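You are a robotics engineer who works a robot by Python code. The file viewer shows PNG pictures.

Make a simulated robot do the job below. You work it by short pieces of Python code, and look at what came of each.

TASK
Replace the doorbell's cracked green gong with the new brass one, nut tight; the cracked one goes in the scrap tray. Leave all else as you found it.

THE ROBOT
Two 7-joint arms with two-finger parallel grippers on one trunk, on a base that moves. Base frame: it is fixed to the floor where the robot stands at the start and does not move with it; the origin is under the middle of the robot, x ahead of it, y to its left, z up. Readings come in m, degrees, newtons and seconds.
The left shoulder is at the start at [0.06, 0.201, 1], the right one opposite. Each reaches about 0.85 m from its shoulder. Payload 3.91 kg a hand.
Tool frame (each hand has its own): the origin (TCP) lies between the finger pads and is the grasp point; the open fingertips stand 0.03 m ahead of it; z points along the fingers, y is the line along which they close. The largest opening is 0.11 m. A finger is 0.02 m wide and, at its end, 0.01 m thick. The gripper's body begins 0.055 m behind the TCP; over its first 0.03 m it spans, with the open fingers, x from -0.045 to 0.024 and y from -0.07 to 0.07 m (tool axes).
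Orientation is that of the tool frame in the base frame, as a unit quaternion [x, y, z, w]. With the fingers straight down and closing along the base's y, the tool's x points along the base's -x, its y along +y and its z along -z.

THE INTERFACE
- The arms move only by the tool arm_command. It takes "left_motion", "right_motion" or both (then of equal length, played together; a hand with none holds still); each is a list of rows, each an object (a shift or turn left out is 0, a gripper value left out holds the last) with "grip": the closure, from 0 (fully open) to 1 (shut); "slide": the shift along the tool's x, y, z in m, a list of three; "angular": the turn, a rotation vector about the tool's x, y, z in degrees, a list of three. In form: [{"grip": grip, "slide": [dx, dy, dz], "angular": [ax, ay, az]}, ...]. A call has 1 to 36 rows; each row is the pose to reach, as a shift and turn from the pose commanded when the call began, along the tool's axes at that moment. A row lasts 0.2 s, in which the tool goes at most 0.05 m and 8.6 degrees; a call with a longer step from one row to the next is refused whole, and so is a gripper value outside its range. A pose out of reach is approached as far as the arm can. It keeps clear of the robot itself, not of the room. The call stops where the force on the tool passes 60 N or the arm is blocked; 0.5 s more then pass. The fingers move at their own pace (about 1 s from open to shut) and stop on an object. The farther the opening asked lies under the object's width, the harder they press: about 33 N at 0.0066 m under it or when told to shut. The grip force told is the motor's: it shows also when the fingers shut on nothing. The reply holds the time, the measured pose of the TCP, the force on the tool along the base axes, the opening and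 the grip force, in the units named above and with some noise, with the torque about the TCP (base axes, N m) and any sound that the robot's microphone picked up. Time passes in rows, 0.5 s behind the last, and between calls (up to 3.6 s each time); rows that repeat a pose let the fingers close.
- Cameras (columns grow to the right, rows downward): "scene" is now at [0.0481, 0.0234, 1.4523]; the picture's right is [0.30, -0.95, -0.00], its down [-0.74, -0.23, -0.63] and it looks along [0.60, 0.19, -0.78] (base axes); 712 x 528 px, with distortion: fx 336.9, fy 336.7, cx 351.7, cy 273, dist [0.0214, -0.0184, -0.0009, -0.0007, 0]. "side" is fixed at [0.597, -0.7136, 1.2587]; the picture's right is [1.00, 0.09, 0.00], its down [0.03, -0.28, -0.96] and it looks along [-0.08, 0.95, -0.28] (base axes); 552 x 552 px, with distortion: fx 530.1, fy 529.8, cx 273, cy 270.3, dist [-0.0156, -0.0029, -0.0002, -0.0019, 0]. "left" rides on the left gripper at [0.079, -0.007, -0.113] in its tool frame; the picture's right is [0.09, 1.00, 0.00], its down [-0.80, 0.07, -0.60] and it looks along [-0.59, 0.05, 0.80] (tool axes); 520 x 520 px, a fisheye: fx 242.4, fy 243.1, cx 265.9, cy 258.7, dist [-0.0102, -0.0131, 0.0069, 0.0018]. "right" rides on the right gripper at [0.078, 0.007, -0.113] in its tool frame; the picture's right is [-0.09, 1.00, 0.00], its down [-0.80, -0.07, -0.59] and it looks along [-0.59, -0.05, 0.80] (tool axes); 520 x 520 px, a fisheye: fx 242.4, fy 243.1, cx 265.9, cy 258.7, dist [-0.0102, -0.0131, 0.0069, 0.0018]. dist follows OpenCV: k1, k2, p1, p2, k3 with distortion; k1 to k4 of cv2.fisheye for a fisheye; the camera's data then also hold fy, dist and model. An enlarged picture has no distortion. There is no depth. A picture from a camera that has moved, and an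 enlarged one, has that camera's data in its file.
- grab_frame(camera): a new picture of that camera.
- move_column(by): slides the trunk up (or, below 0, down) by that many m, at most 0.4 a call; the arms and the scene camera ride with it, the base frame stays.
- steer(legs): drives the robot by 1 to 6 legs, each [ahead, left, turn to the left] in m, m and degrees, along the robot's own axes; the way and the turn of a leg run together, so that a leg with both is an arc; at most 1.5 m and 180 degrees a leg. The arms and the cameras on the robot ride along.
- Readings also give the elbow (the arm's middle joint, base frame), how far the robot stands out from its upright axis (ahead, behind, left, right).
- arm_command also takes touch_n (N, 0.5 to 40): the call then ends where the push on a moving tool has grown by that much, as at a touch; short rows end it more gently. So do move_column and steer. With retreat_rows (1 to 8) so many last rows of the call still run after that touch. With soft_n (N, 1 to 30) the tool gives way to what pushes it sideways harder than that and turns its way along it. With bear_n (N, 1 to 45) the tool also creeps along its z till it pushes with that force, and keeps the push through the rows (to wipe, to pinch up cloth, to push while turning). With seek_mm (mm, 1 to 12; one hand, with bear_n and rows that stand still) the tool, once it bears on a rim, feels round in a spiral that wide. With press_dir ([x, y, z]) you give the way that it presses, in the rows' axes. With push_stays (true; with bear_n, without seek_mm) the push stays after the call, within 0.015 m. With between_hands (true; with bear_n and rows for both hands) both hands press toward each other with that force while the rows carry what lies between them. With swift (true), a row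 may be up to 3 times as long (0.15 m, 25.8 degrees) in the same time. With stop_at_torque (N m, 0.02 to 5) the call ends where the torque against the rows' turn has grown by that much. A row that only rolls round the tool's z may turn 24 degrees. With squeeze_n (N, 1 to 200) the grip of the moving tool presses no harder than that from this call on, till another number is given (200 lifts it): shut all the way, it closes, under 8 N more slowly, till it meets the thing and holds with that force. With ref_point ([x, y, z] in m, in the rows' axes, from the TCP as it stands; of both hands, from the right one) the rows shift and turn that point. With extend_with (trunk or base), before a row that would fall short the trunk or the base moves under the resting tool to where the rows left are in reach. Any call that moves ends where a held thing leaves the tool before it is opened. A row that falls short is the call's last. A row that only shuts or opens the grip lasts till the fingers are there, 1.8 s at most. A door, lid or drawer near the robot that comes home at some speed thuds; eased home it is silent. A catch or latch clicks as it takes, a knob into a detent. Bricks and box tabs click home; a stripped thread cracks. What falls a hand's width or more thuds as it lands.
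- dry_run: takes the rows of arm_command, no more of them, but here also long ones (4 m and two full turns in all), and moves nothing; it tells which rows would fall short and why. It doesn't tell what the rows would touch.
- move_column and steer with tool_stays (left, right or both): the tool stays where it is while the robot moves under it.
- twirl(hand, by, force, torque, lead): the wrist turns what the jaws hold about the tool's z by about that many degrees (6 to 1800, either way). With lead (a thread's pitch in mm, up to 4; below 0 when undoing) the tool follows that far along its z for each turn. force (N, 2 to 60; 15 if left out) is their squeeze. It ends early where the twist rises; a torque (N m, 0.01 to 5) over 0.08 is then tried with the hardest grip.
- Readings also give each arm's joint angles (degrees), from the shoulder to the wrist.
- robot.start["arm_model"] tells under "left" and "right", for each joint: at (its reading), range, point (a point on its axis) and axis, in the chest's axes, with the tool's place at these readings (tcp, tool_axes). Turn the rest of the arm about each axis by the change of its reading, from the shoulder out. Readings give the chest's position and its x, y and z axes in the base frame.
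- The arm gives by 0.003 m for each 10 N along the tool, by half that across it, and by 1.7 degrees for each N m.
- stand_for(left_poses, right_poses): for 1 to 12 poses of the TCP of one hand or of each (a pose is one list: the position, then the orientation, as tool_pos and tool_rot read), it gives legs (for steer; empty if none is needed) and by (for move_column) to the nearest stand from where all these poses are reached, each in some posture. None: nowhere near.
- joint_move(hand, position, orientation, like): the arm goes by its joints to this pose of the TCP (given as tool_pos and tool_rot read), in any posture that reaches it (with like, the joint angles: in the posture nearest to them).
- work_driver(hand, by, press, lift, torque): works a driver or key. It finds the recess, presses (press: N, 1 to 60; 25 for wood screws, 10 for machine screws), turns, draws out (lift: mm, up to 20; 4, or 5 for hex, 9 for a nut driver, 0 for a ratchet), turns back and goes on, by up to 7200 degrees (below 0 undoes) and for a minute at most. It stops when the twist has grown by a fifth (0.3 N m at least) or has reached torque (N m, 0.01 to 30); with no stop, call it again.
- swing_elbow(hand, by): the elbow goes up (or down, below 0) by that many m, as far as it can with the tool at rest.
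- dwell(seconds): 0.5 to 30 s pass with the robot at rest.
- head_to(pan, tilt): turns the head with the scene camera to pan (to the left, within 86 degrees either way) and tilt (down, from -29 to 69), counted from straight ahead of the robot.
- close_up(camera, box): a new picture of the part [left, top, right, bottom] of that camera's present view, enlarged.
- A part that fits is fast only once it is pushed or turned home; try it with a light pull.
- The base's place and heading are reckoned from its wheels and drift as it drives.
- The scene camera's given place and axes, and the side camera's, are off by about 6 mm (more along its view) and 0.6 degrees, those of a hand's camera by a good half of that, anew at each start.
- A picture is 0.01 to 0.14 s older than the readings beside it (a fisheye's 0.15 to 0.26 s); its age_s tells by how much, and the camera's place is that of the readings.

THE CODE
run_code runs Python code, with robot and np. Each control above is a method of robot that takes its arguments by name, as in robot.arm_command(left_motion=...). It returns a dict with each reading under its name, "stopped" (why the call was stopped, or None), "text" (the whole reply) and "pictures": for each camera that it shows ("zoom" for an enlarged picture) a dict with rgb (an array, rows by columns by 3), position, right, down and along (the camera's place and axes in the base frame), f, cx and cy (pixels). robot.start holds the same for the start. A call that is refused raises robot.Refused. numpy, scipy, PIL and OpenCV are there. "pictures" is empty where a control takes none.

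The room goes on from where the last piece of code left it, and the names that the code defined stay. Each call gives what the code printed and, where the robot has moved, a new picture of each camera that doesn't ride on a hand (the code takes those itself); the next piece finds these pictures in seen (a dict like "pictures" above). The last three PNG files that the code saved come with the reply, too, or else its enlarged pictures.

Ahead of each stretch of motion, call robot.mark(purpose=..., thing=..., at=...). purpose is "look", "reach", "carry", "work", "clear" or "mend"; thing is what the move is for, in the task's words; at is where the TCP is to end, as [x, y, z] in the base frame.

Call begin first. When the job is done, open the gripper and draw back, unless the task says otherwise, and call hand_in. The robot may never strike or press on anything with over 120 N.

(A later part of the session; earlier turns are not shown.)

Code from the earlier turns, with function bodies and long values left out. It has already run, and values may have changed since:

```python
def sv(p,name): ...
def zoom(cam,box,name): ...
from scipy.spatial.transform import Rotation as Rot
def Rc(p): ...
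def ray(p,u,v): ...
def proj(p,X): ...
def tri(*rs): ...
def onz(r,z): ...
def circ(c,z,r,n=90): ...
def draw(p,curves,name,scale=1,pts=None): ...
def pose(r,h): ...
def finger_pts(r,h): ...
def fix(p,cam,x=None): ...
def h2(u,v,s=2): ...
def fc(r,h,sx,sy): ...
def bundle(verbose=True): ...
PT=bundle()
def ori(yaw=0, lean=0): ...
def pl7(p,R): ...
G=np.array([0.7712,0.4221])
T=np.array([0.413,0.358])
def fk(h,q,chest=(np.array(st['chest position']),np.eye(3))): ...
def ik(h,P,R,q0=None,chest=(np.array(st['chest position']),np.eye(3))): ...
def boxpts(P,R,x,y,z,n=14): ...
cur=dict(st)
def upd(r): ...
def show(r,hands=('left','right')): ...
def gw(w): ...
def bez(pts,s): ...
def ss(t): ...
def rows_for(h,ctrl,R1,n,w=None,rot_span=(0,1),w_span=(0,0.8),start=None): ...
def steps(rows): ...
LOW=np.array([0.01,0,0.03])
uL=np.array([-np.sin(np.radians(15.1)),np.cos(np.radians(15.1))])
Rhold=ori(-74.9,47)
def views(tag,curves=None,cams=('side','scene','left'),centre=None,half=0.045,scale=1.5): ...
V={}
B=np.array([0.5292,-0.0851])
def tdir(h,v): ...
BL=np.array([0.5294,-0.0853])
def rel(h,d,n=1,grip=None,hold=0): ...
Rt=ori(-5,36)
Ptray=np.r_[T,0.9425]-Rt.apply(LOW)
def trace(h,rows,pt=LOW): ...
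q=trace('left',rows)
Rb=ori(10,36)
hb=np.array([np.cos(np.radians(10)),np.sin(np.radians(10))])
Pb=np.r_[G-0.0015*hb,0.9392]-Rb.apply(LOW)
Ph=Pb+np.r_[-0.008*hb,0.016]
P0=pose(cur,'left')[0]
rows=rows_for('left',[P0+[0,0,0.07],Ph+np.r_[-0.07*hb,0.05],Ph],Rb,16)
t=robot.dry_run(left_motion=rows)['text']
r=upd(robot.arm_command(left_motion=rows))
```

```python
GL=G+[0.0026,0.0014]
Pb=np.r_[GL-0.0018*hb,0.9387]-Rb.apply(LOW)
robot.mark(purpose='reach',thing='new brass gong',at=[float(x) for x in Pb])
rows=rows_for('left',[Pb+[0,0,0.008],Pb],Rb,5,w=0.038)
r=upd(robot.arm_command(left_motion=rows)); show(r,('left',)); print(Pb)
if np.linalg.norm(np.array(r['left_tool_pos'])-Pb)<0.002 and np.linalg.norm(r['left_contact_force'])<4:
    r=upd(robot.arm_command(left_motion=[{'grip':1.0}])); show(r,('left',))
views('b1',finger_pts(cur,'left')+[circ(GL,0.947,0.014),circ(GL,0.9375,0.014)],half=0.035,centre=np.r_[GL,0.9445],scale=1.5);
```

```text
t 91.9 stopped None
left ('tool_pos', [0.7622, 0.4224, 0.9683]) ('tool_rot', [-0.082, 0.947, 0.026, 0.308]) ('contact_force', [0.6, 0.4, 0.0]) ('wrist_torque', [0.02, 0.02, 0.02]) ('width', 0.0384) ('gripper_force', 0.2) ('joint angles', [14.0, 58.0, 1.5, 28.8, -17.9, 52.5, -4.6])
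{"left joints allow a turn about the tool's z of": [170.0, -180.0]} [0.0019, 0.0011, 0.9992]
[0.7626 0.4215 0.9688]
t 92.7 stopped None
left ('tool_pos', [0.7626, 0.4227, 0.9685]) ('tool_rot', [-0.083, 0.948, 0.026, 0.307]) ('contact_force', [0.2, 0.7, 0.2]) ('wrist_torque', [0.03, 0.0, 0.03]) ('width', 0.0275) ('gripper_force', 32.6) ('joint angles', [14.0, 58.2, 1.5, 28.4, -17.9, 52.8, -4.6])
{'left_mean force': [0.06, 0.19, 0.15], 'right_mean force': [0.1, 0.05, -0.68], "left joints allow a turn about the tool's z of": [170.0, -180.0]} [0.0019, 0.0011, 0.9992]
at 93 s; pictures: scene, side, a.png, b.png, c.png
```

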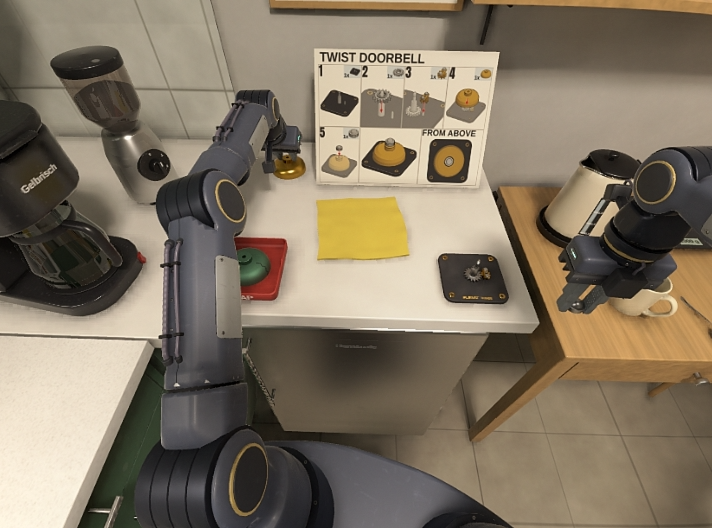

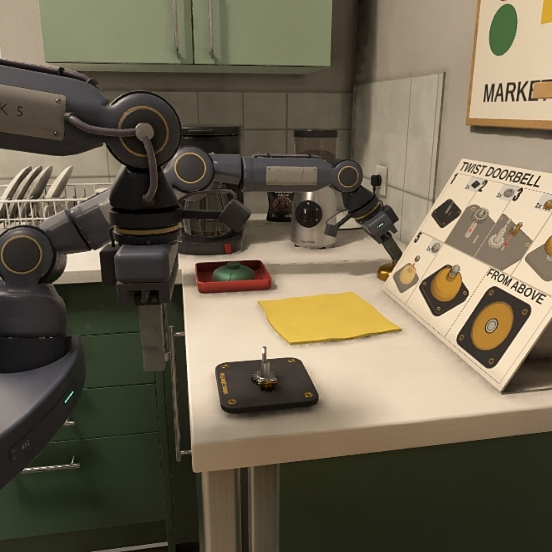

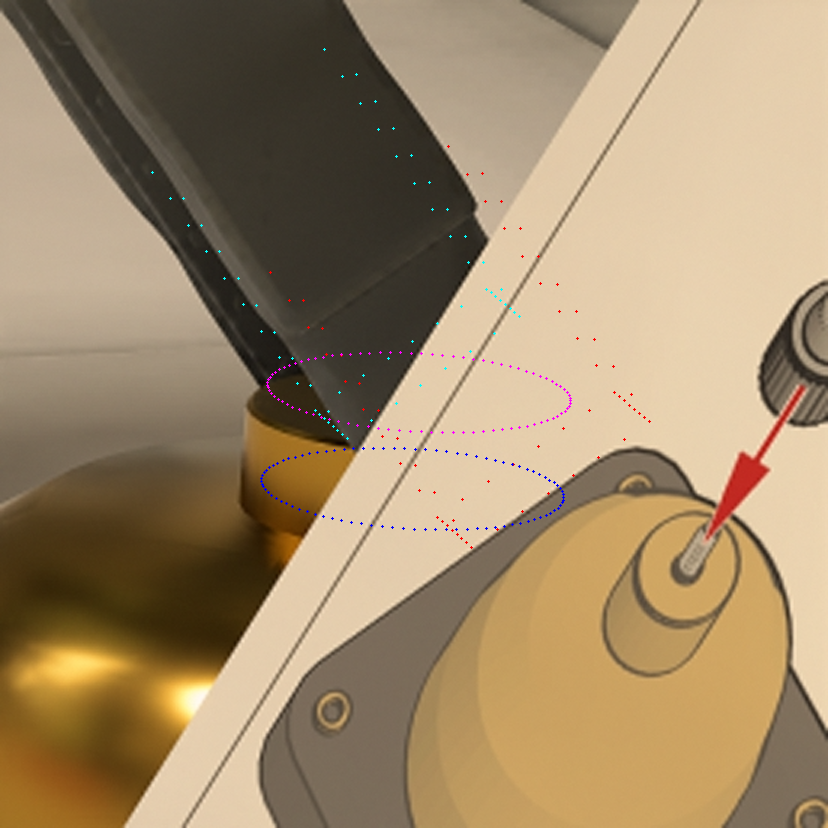

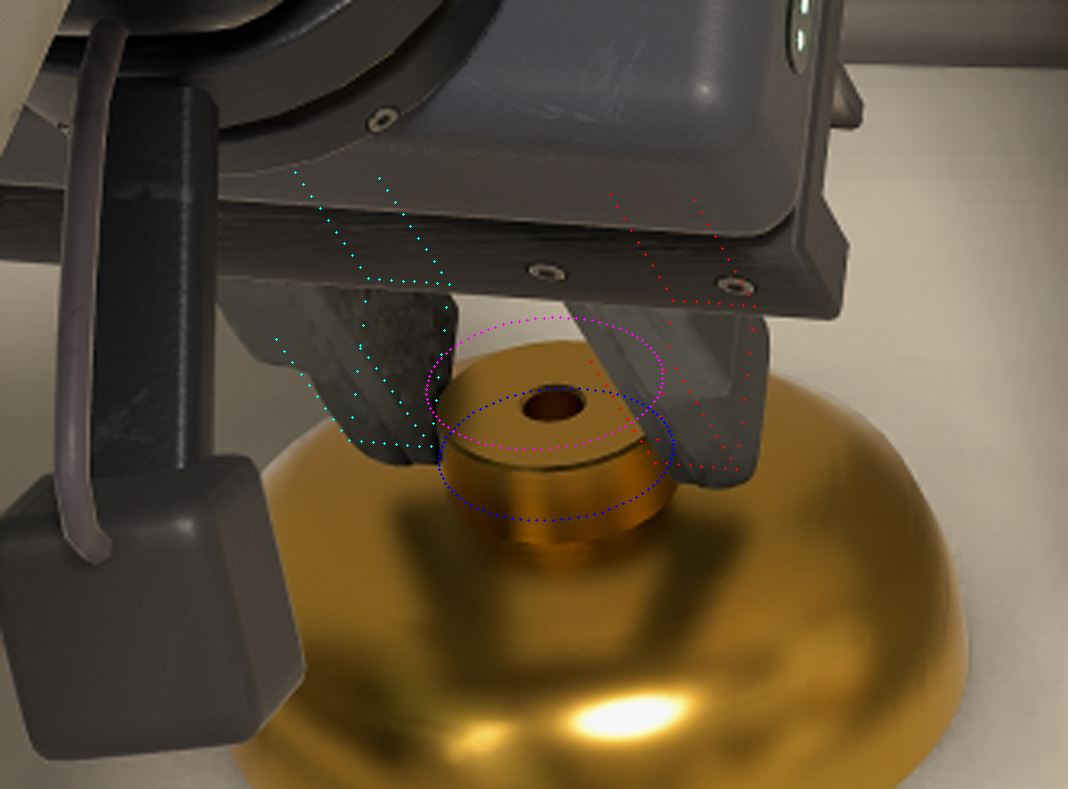

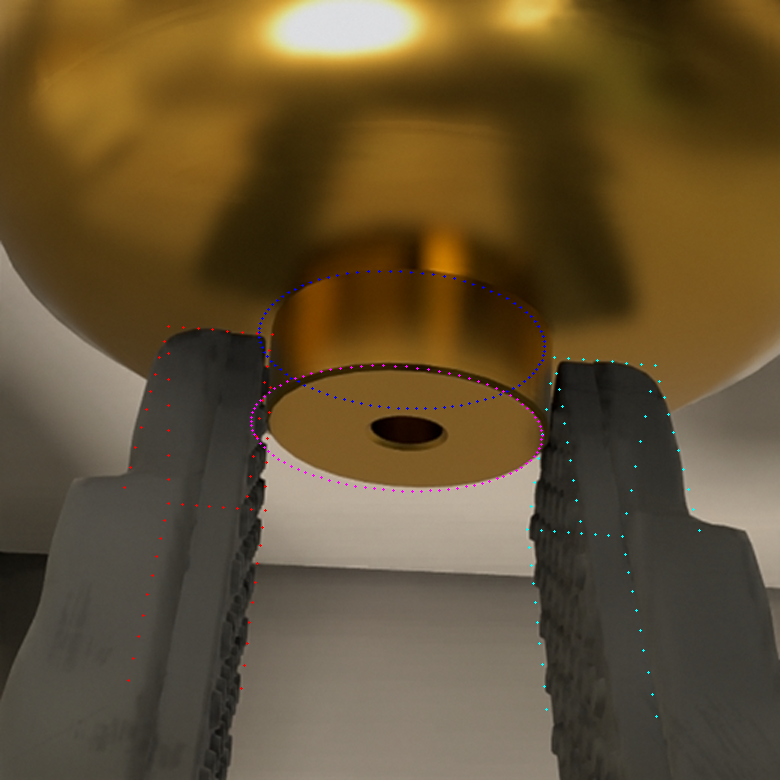

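```python
Pq,Rq=pose(cur,'left')
up_t=Rq.inv().apply([0,0,1])
Rins=Rot.from_euler('z',-84.9,degrees=True)*Rq
Pseat=np.array([0.5258,-0.0733,0.9826])
Pov=Pseat+[0,0,0.028]
nn=np.array([0.9655,0.2605,0])
rows=rows_for('left',[Pq+[-0.02,-0.005,0.07],Pq-0.27*nn+[0,0,0.10],Pov+[-0.01,0.10,0.06],Pov+[0,0,0.07],Pov+[0,0,0.05],Pov],Rins,26,rot_span=(0.15,0.85))
q=trace('left',rows)
print(np.c_[(q-PT['brd'])@nn,(q[:,:2]-PT['brd'][:2])@uL,np.linalg.norm(q[:,:2]-BL,axis=1),q[:,2]-0.031],steps(rows))
print(robot.dry_run(left_motion=rows)['text'])
```

```text
[[ 0.0702  0.0845  0.564   0.9091]
 [ 0.0678  0.0845  0.5624  0.9142]
 [ 0.062   0.0842  0.5585  0.922 ]
 [ 0.051   0.0831  0.5506  0.9317]
 [ 0.0334  0.0797  0.5371  0.9426]
 [ 0.0089  0.0723  0.5164  0.9538]
 [-0.0219  0.0588  0.4876  0.9648]
 [-0.0573  0.0379  0.4507  0.975 ]
 [-0.0952  0.0088  0.4063  0.9839]
 [-0.1331 -0.0281  0.3558  0.9915]
 [-0.1688 -0.0711  0.3015  0.9975]
 [-0.2005 -0.1176  0.2461  1.0019]
 [-0.2272 -0.1644  0.1927  1.0048]
 [-0.2486 -0.2085  0.144   1.0061]
 [-0.2649 -0.2471  0.1021  1.0057]
 [-0.2766 -0.2788  0.0684  1.0038]
 [-0.2847 -0.3028  0.0431  1.0003]
 [-0.29   -0.3196  0.0255  0.9953]
 [-0.2932 -0.3303  0.0143  0.9891]
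 [-0.2951 -0.3365  0.008   0.9819]
 [-0.2961 -0.3395  0.0048  0.9743]
 [-0.2964 -0.3408  0.0036  0.9667]
 [-0.2965 -0.3412  0.0032  0.9599]
 [-0.2965 -0.3413  0.0031  0.9544]
 [-0.2965 -0.3413  0.0031  0.9507]
 [-0.2965 -0.3413  0.0031  0.9494]] (np.float64(0.055337143302561245), np.float64(6.969086854456976))
every row is in reach
at 93 s; pictures: scene, side
```

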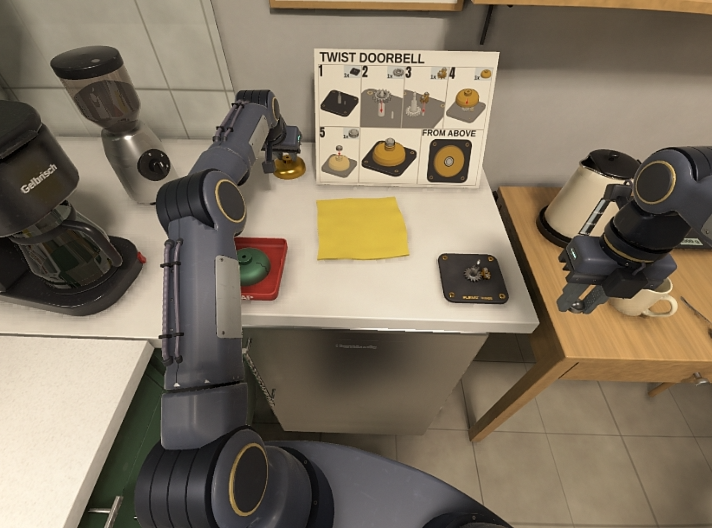

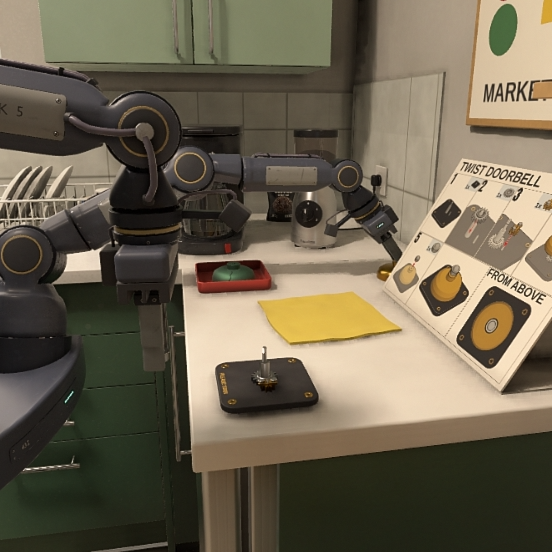

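```python
rows=rows_for('left',[Pq+[-0.02,-0.005,0.07],Pq-0.28*nn+np.r_[0.02*uL,0.10],Pov+[-0.01,0.12,0.06],Pov+[0,0,0.07],Pov+[0,0,0.05],Pov],Rins,30,rot_span=(0.15,0.85))
print(steps(rows)); assert steps(rows)[0]<0.05
robot.mark(purpose='carry',thing='new brass gong, onto the post',at=[float(x) for x in Pseat])
r=upd(robot.arm_command(left_motion=rows)); show(r,('left',))
B0=np.array([0.5286,-0.0845])
dz=0.026
views('b2',[circ(B0,0.9595+dz,0.014),circ(B0,0.950+dz,0.014),circ(B0,0.922+dz,0.0463,200),circ(B0,0.9595+dz,0.0037,30)],half=0.055,centre=np.r_[B,0.965],scale=2);
```

```text
(np.float64(0.04761851011129218), np.float64(6.045950761256882))
t 98.9 stopped None
left ('tool_pos', [0.5243, -0.0754, 1.0101]) ('tool_rot', [0.577, 0.758, -0.187, 0.242]) ('contact_force', [0.3, 0.3, -0.8]) ('wrist_torque', [0.02, 0.01, 0.01]) ('width', 0.0272) ('gripper_force', 33.1) ('joint angles', [-6.3, 41.9, 32.0, 81.2, -16.7, 47.3, -38.1])
{"left joints allow a turn about the tool's z of": [160.0, -250.0]} [0.0017, -0.0009, 0.9995]
at 99 s; pictures: scene, side, a.png, b.png, c.png
```

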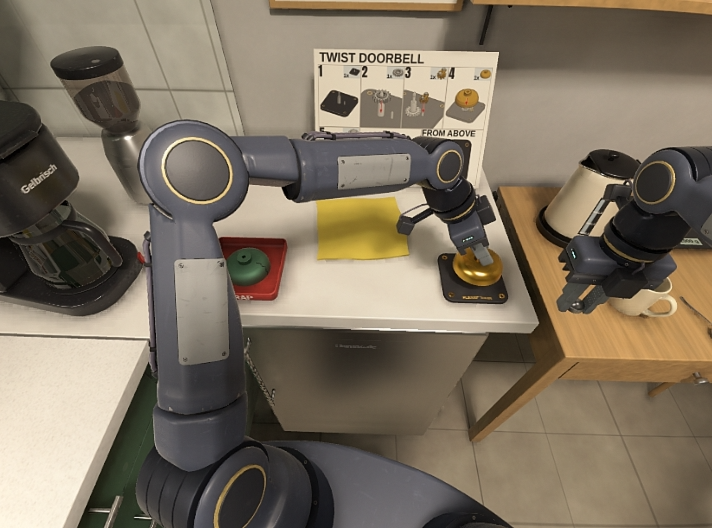

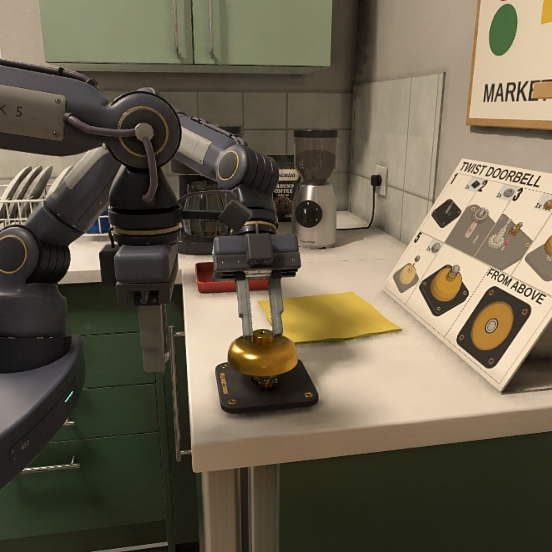

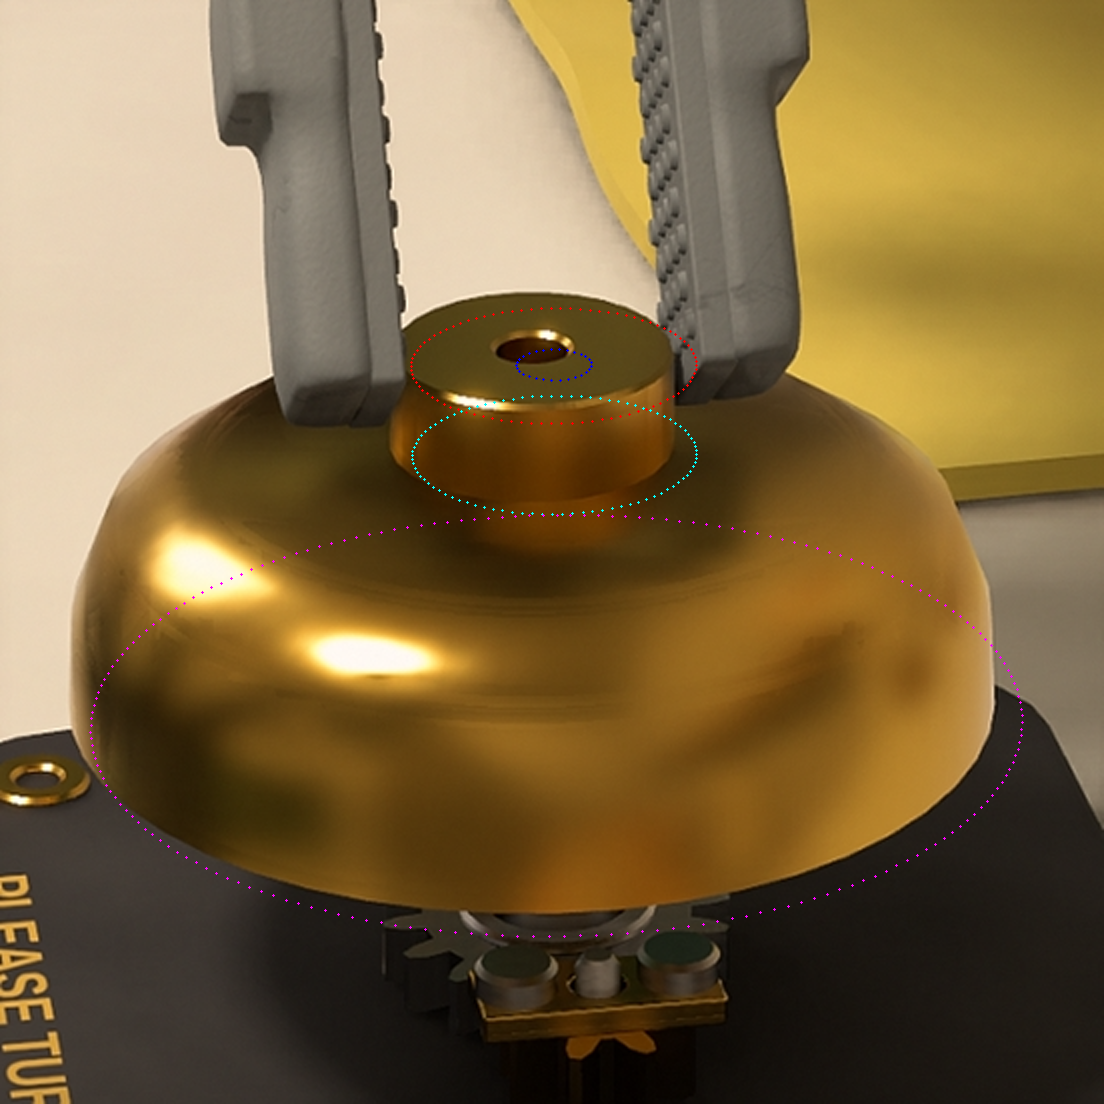

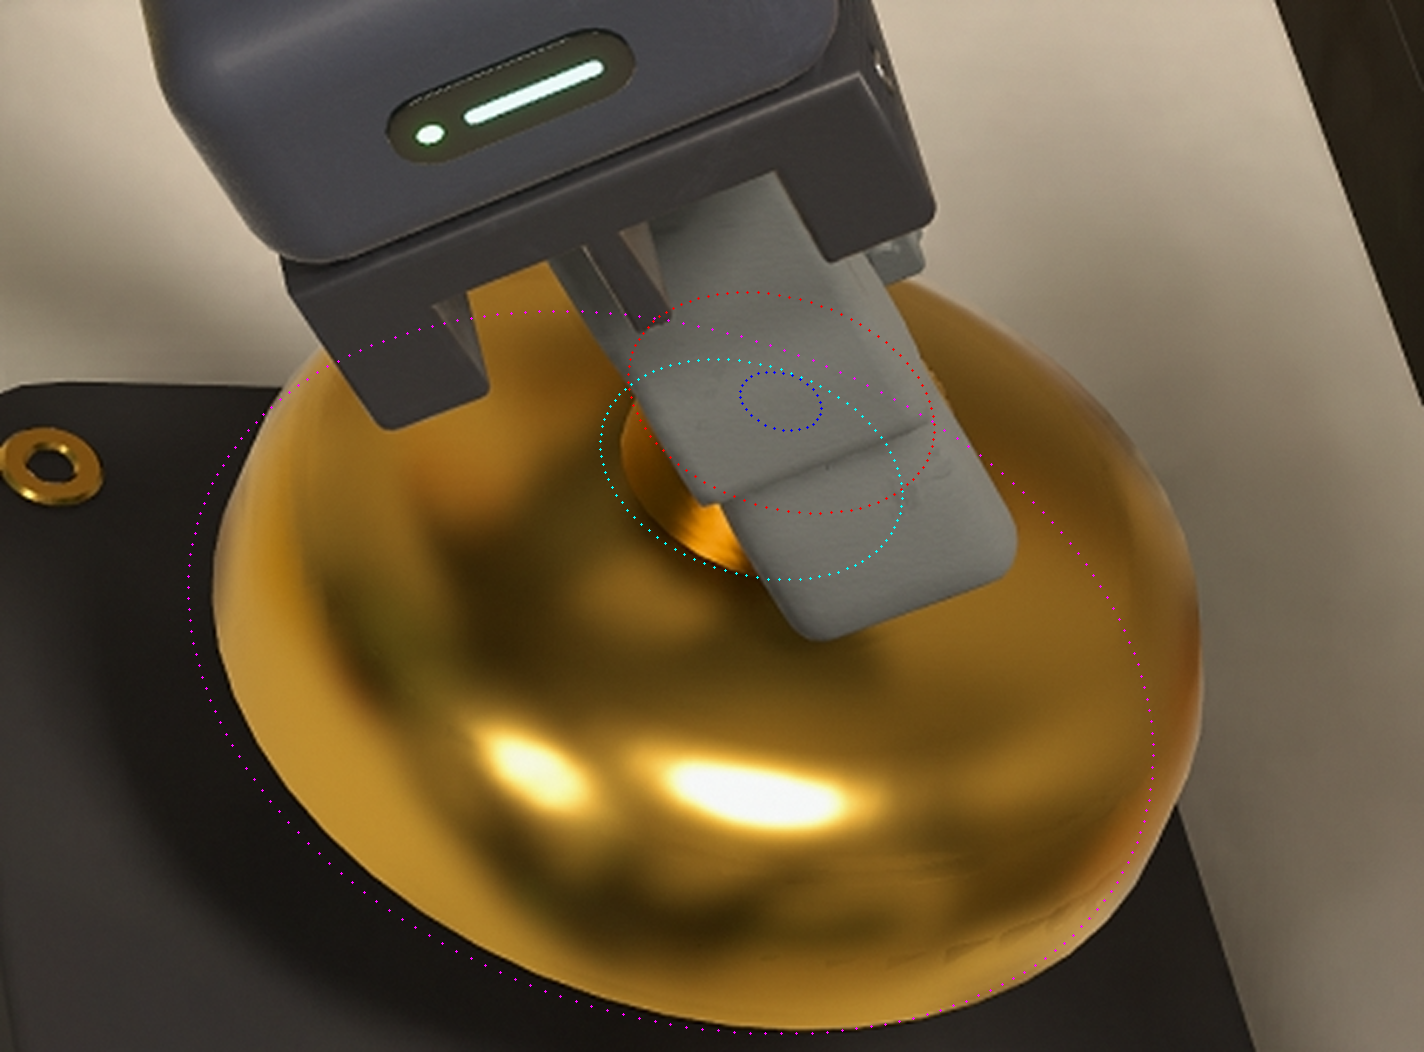

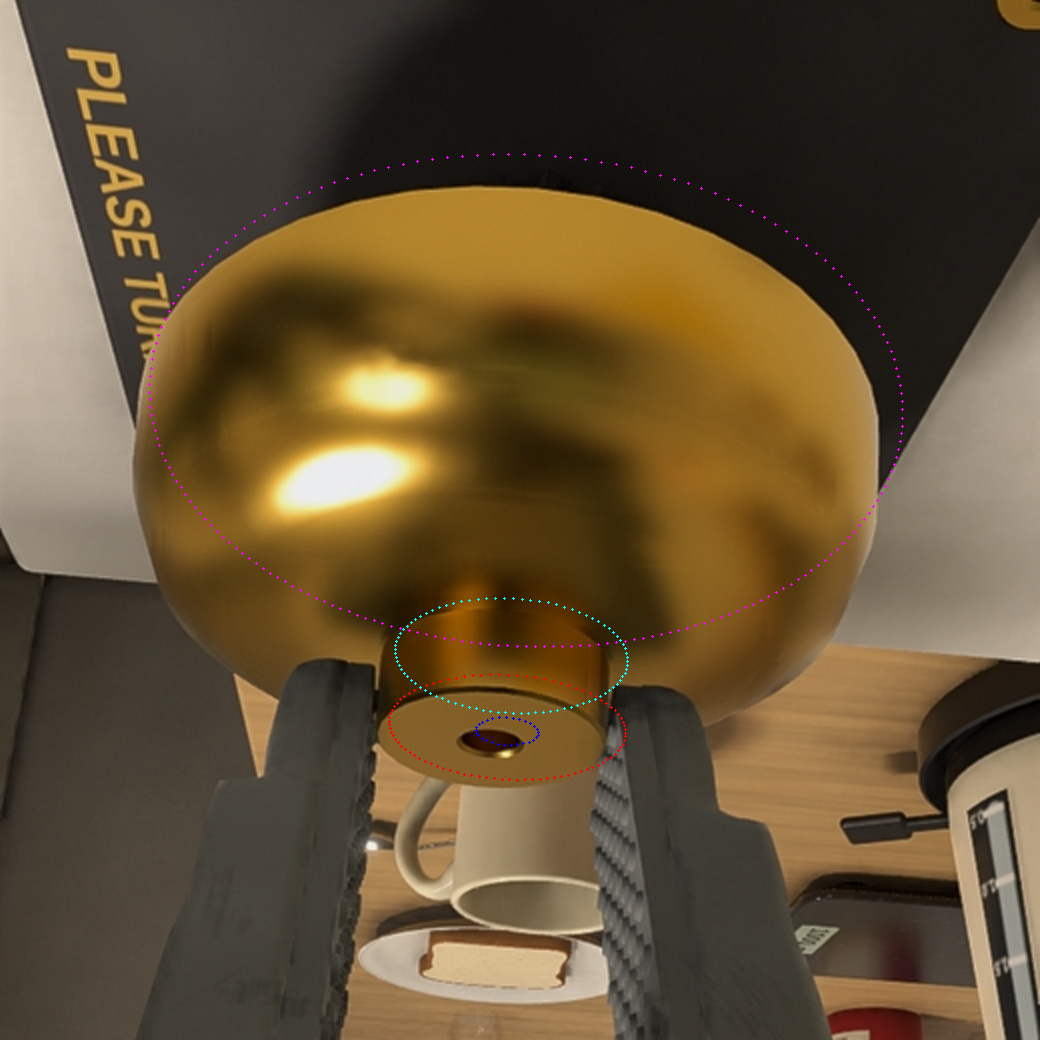

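```python
def mid(p,a,b):
    o,d1=ray(p,*a);_,d2=ray(p,*b);d=d1+d2;return o,d/np.linalg.norm(d)
def shifted(r,dz): return r[0]+[0,0,dz],r[1]
g=tri(ray(fix(V['h1']['side'],'side'),*h2(557.5,680)),shifted(mid(fix(V['h1']['scene'],'scene'),h2(123,790),h2(1066,875)),0.032))
b=tri(ray(fix(V['b2']['side'],'side'),*h2(532,347)),shifted(mid(fix(V['b2']['scene'],'scene'),h2(213,588),h2(1203,672)),0.032))
print(g,b,b[0]-g[0])
cv=[circ(B0,0.9675,0.0021,20),circ(B0,0.9455,0.006,40),circ(B0,0.957,0.003,20)]
draw(fix(V['post']['side'],'side'),cv,'a.png',2); draw(fix(V['post']['scene'],'scene'),cv,'b.png',2)
```

```text
(array([ 0.5284, -0.0844,  0.9591]), [np.float64(0.0004549193024706768), np.float64(0.00045491930247066226)]) (array([ 0.5264, -0.0854,  0.9875]), [np.float64(0.000321077314726642), np.float64(0.0003210773147268023)]) [-0.002  -0.001   0.0284]
at 99 s; pictures: a.png, b.png
```

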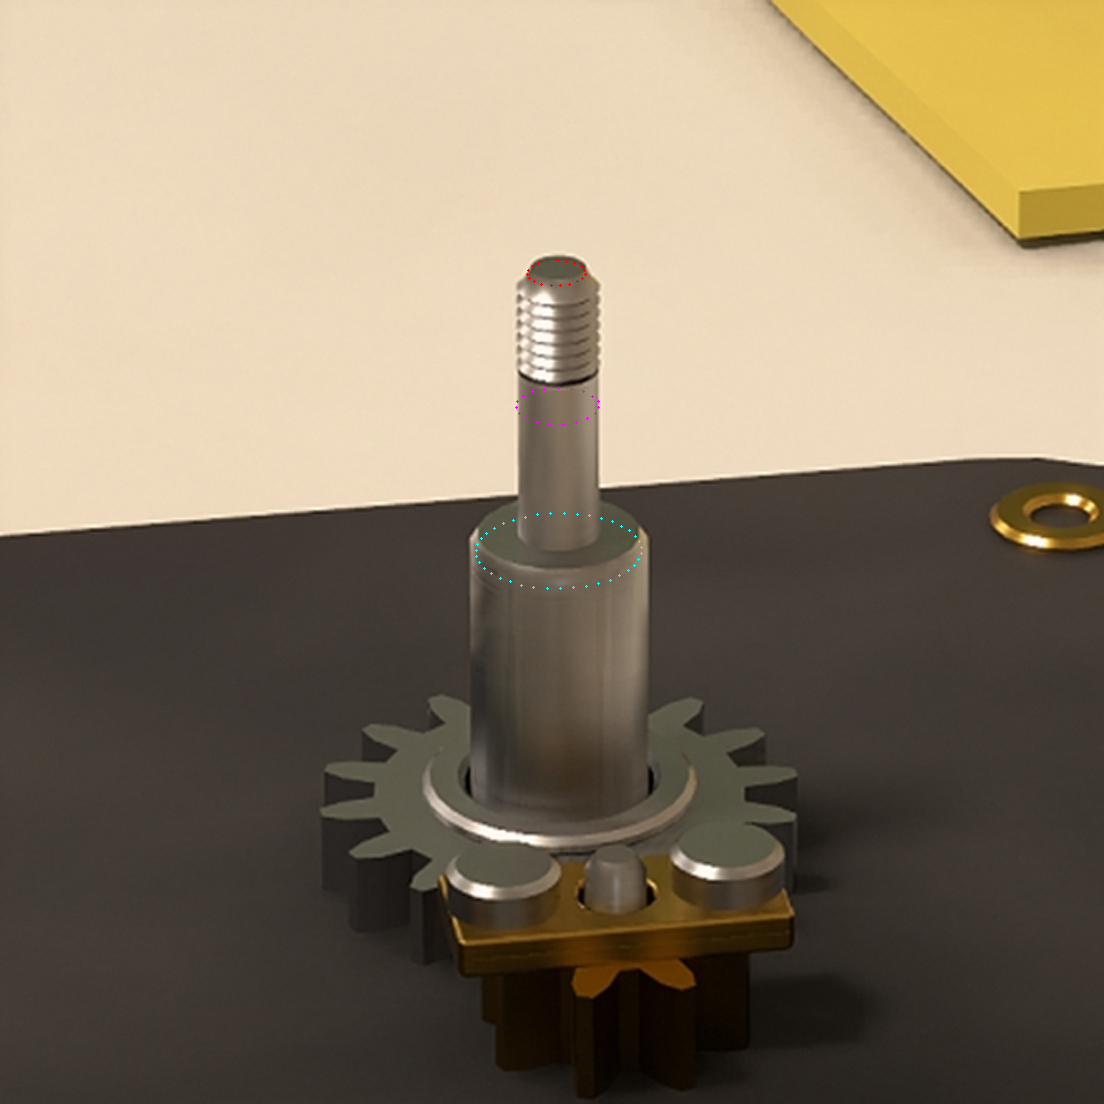

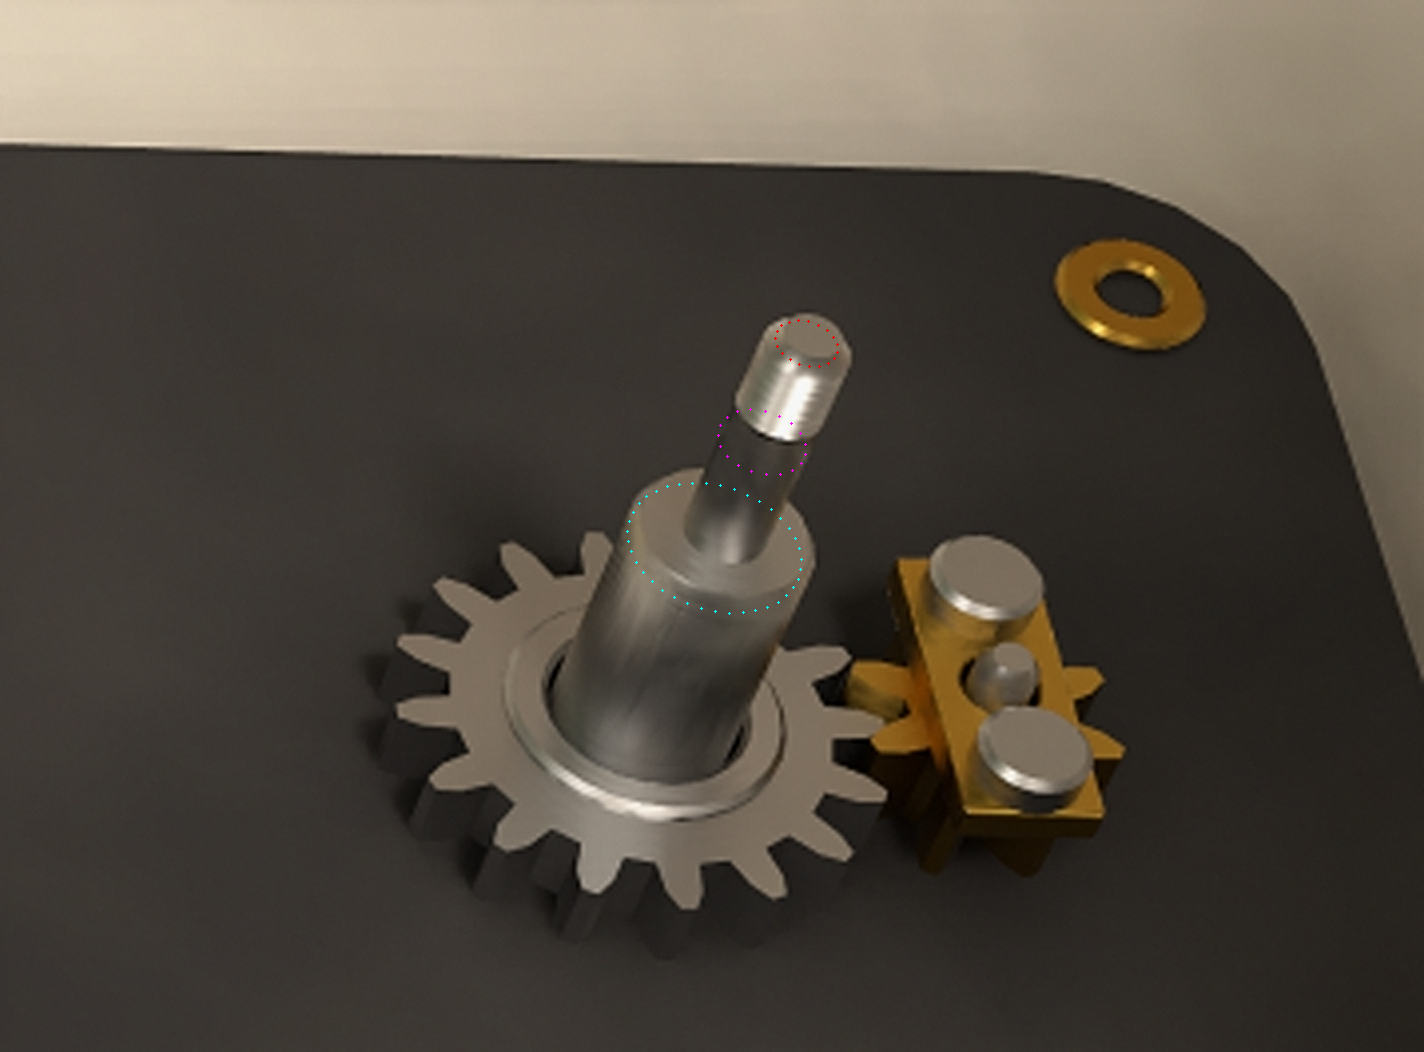

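```python
robot.mark(purpose='carry',thing='new brass gong, onto the post',at=[0.5263,-0.0744,0.9817])
rows=[{'slide':tdir('left',[0.0021,0.001,-z])} for z in (0.001,0.003,0.005,0.007,0.009,0.012,0.016,0.02,0.024,0.027,0.029,0.031,0.033)]
r=upd(robot.arm_command(left_motion=rows,touch_n=5)); show(r,('left',))
views('b3',[circ(B0,0.9595,0.014),circ(B0,0.922,0.0463,200)],half=0.055,centre=np.r_[B,0.955],scale=1.5);
```

```text
t 102.0 stopped stopped in row 13 (left hand): the force on the tool changed by as much as was asked; the commanded pose now lies on the row's line, as far along as the tool got
left ('tool_pos', [0.5276, -0.0727, 0.9819]) ('tool_rot', [0.577, 0.757, -0.187, 0.245]) ('contact_force', [0.7, 1.7, -1.4]) ('wrist_torque', [0.02, 0.0, 0.01]) ('width', 0.0272) ('gripper_force', 33.4) ('joint angles', [-5.1, 43.7, 31.3, 83.5, -17.3, 43.3, -39.1])
{"left joints allow a turn about the tool's z of": [160.0, -260.0], 'stopped in row 13 (left hand)': "the force on the tool changed by as much as was asked; the commanded pose now lies on the row's line, as far along as the tool got"} [0.0017, -0.0009, 0.9995]
at 102 s; pictures: scene, side, a.png, b.png, c.png
```

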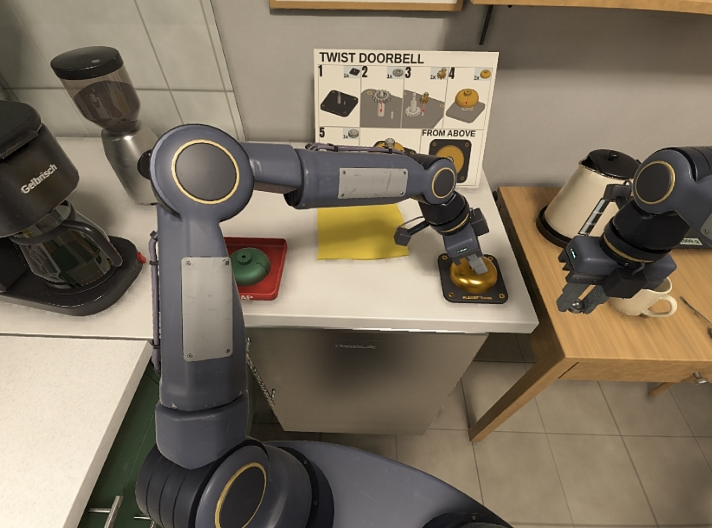

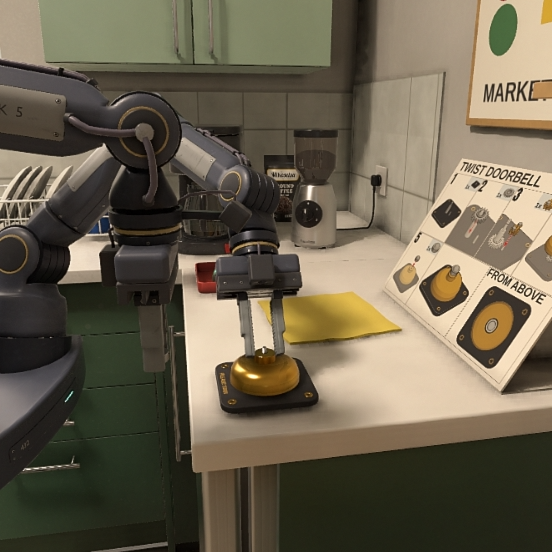

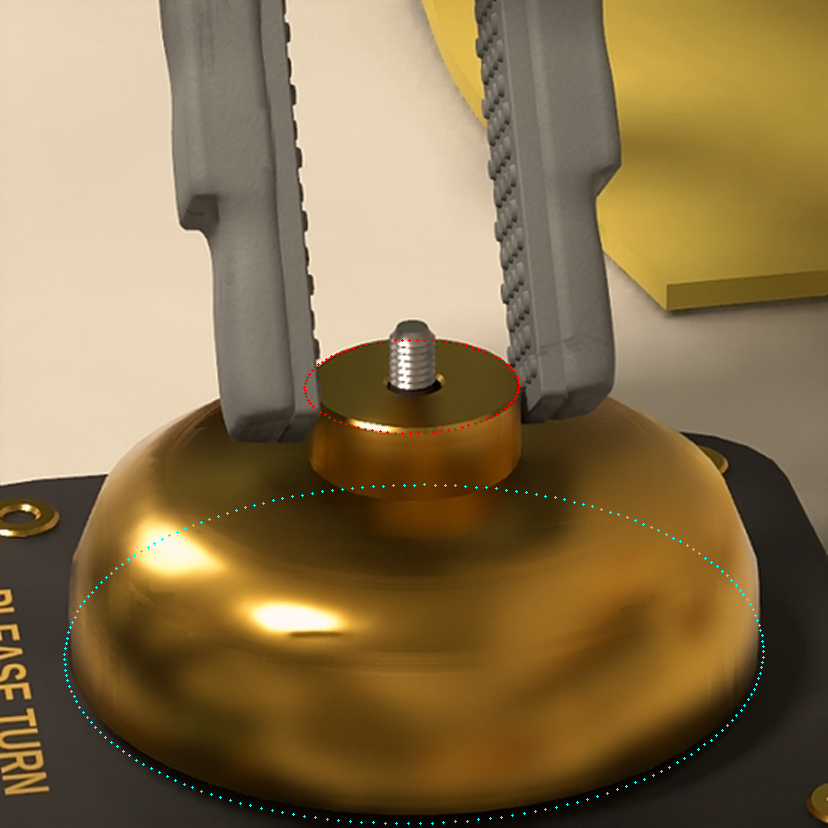

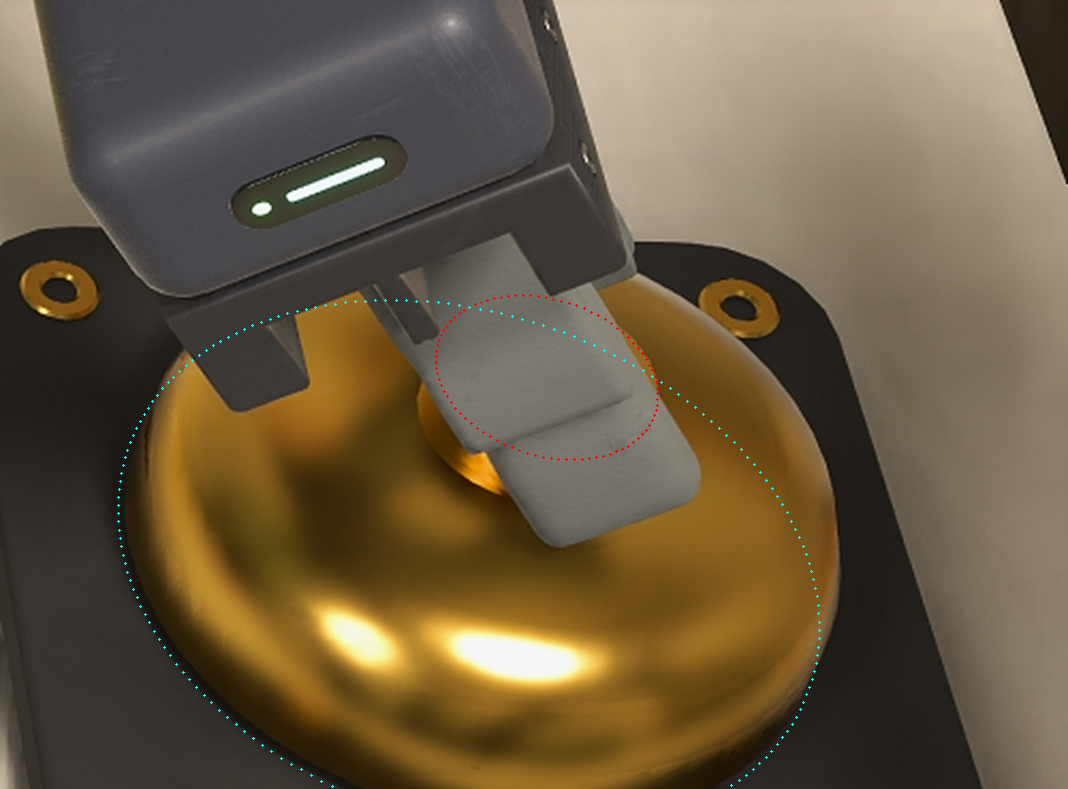

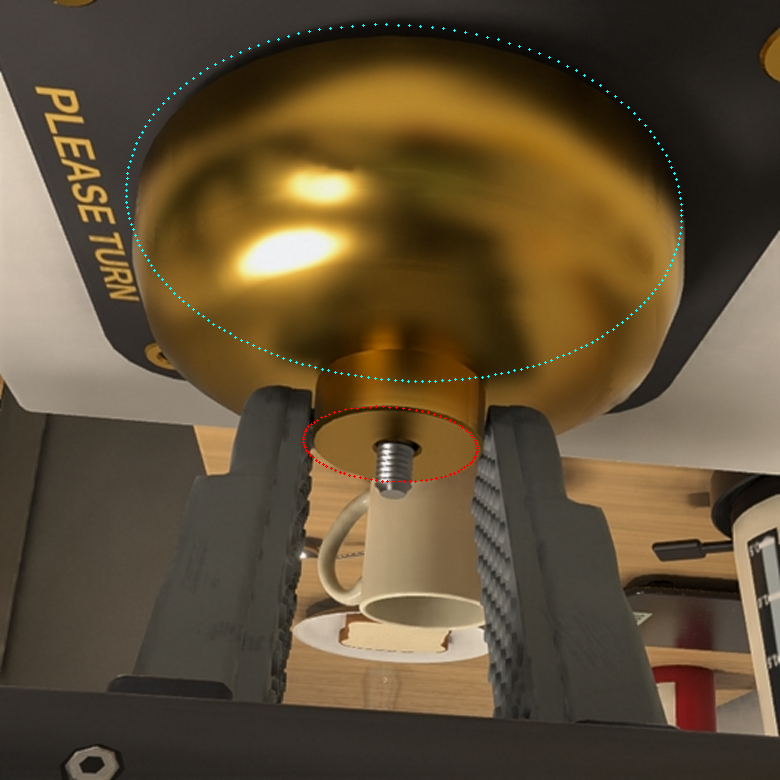

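```python
robot.mark(purpose='clear',thing='new brass gong',at=[float(x) for x in pose(cur,'left')[0]])
r=upd(robot.arm_command(left_motion=[{'grip':gw(0.05)}]))
Phold2=np.array([0.5112,-0.0200,0.9486])
robot.mark(purpose='reach',thing='doorbell plate',at=[float(x) for x in Phold2])
P0=pose(cur,'left')[0]
rows=rows_for('left',[P0+np.r_[0.03*uL,0.015],Phold2+[0,0,0.045],Phold2+[0,0,0.005]],Rhold,10,w=0.087,w_span=(0,0.2))
r=upd(robot.arm_command(left_motion=rows)); show(r,('left',))
assert r['stopped'] is None and np.linalg.norm(r['left_contact_force'])<5
robot.mark(purpose='work',thing='doorbell plate, held down',at=[float(x) for x in Phold2])
r=upd(robot.arm_command(left_motion=[{'slide':[0,0,0]}]*7,bear_n=15,press_dir=tdir('left',[0,0,-1]),push_stays=True)); show(r,('left',))
Pn2=np.array([0.5300,-0.0853,1.0025])
robot.mark(purpose='carry',thing='nut, onto the stud',at=[float(x) for x in Pn2])
yawR=Rot.from_quat([0.9957,0.093,0,0])
rows=rows_for('right',[Pn2+[-0.005,-0.007,0.04],Pn2+[0,0,0.02],Pn2],yawR,10); print(steps(rows))
r=upd(robot.arm_command(right_motion=rows)); show(r)
zb_=cur['right_tool_pos'][2]-0.03
views('m0',finger_pts(cur,'right')+[circ(B0,zb_+0.003,0.0133),circ(B0,zb_+0.012,0.0133)],half=0.03,centre=np.r_[B,0.972],scale=1.5);
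```

```text
t 105.3 stopped None
left ('tool_pos', [0.5102, -0.0197, 0.9542]) ('tool_rot', [0.558, 0.727, -0.241, 0.318]) ('contact_force', [0.0, -0.1, -0.2]) ('wrist_torque', [0.0, -0.01, 0.0]) ('width', 0.0872) ('gripper_force', 0.1) ('joint angles', [14.9, 42.3, 41.8, 98.0, -10.3, 29.5, -54.9])
{"left joints allow a turn about the tool's z of": [160.0, -280.0]} [0.0016, -0.0005, 0.9995]
t 106.9 stopped None
left ('tool_pos', [0.5116, -0.0206, 0.9474]) ('tool_rot', [0.557, 0.726, -0.246, 0.321]) ('contact_force', [0.1, 0.2, 13.8]) ('wrist_torque', [-0.29, 0.21, 0.0]) ('width', 0.0872) ('gripper_force', 0.1) ('joint angles', [15.5, 43.3, 42.1, 98.2, -10.2, 28.5, -55.6])
{'left_mean force': [-0.24, 0.18, 12.25], 'left_still pressing with': 15, 'right_mean force': [-0.04, 0.05, -0.44], "left joints allow a turn about the tool's z of": [160.0, -280.0]} [0.0009, 0.0002, 0.9992]
(np.float64(0.0385838455841018), np.float64(0.016960505668191236))
t 109.2 stopped None
left ('tool_pos', [0.5115, -0.0204, 0.9473]) ('tool_rot', [0.557, 0.726, -0.246, 0.321]) ('contact_force', [0.4, 0.1, 14.8]) ('wrist_torque', [-0.29, 0.17, 0.0]) ('width', 0.0872) ('gripper_force', 0.1) ('joint angles', [15.6, 43.3, 42.2, 98.4, -10.2, 28.4, -55.6])
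right ('tool_pos', [0.5291, -0.0841, 1.0027]) ('tool_rot', [0.996, 0.093, 0.001, 0.0]) ('contact_force', [0.2, 0.6, -1.1]) ('wrist_torque', [-0.02, 0.01, -0.01]) ('width', 0.0243) ('gripper_force', 31.0) ('joint angles', [-4.1, 41.1, 29.7, 72.3, -36.9, 83.3, -153.1])
{'left_still pressing with': 15, "right joints allow a turn about the tool's z of": [360.0, -20.0]} [0.0013, 0.0005, 0.9993]
at 109 s; pictures: scene, side, a.png, b.png, c.png
```

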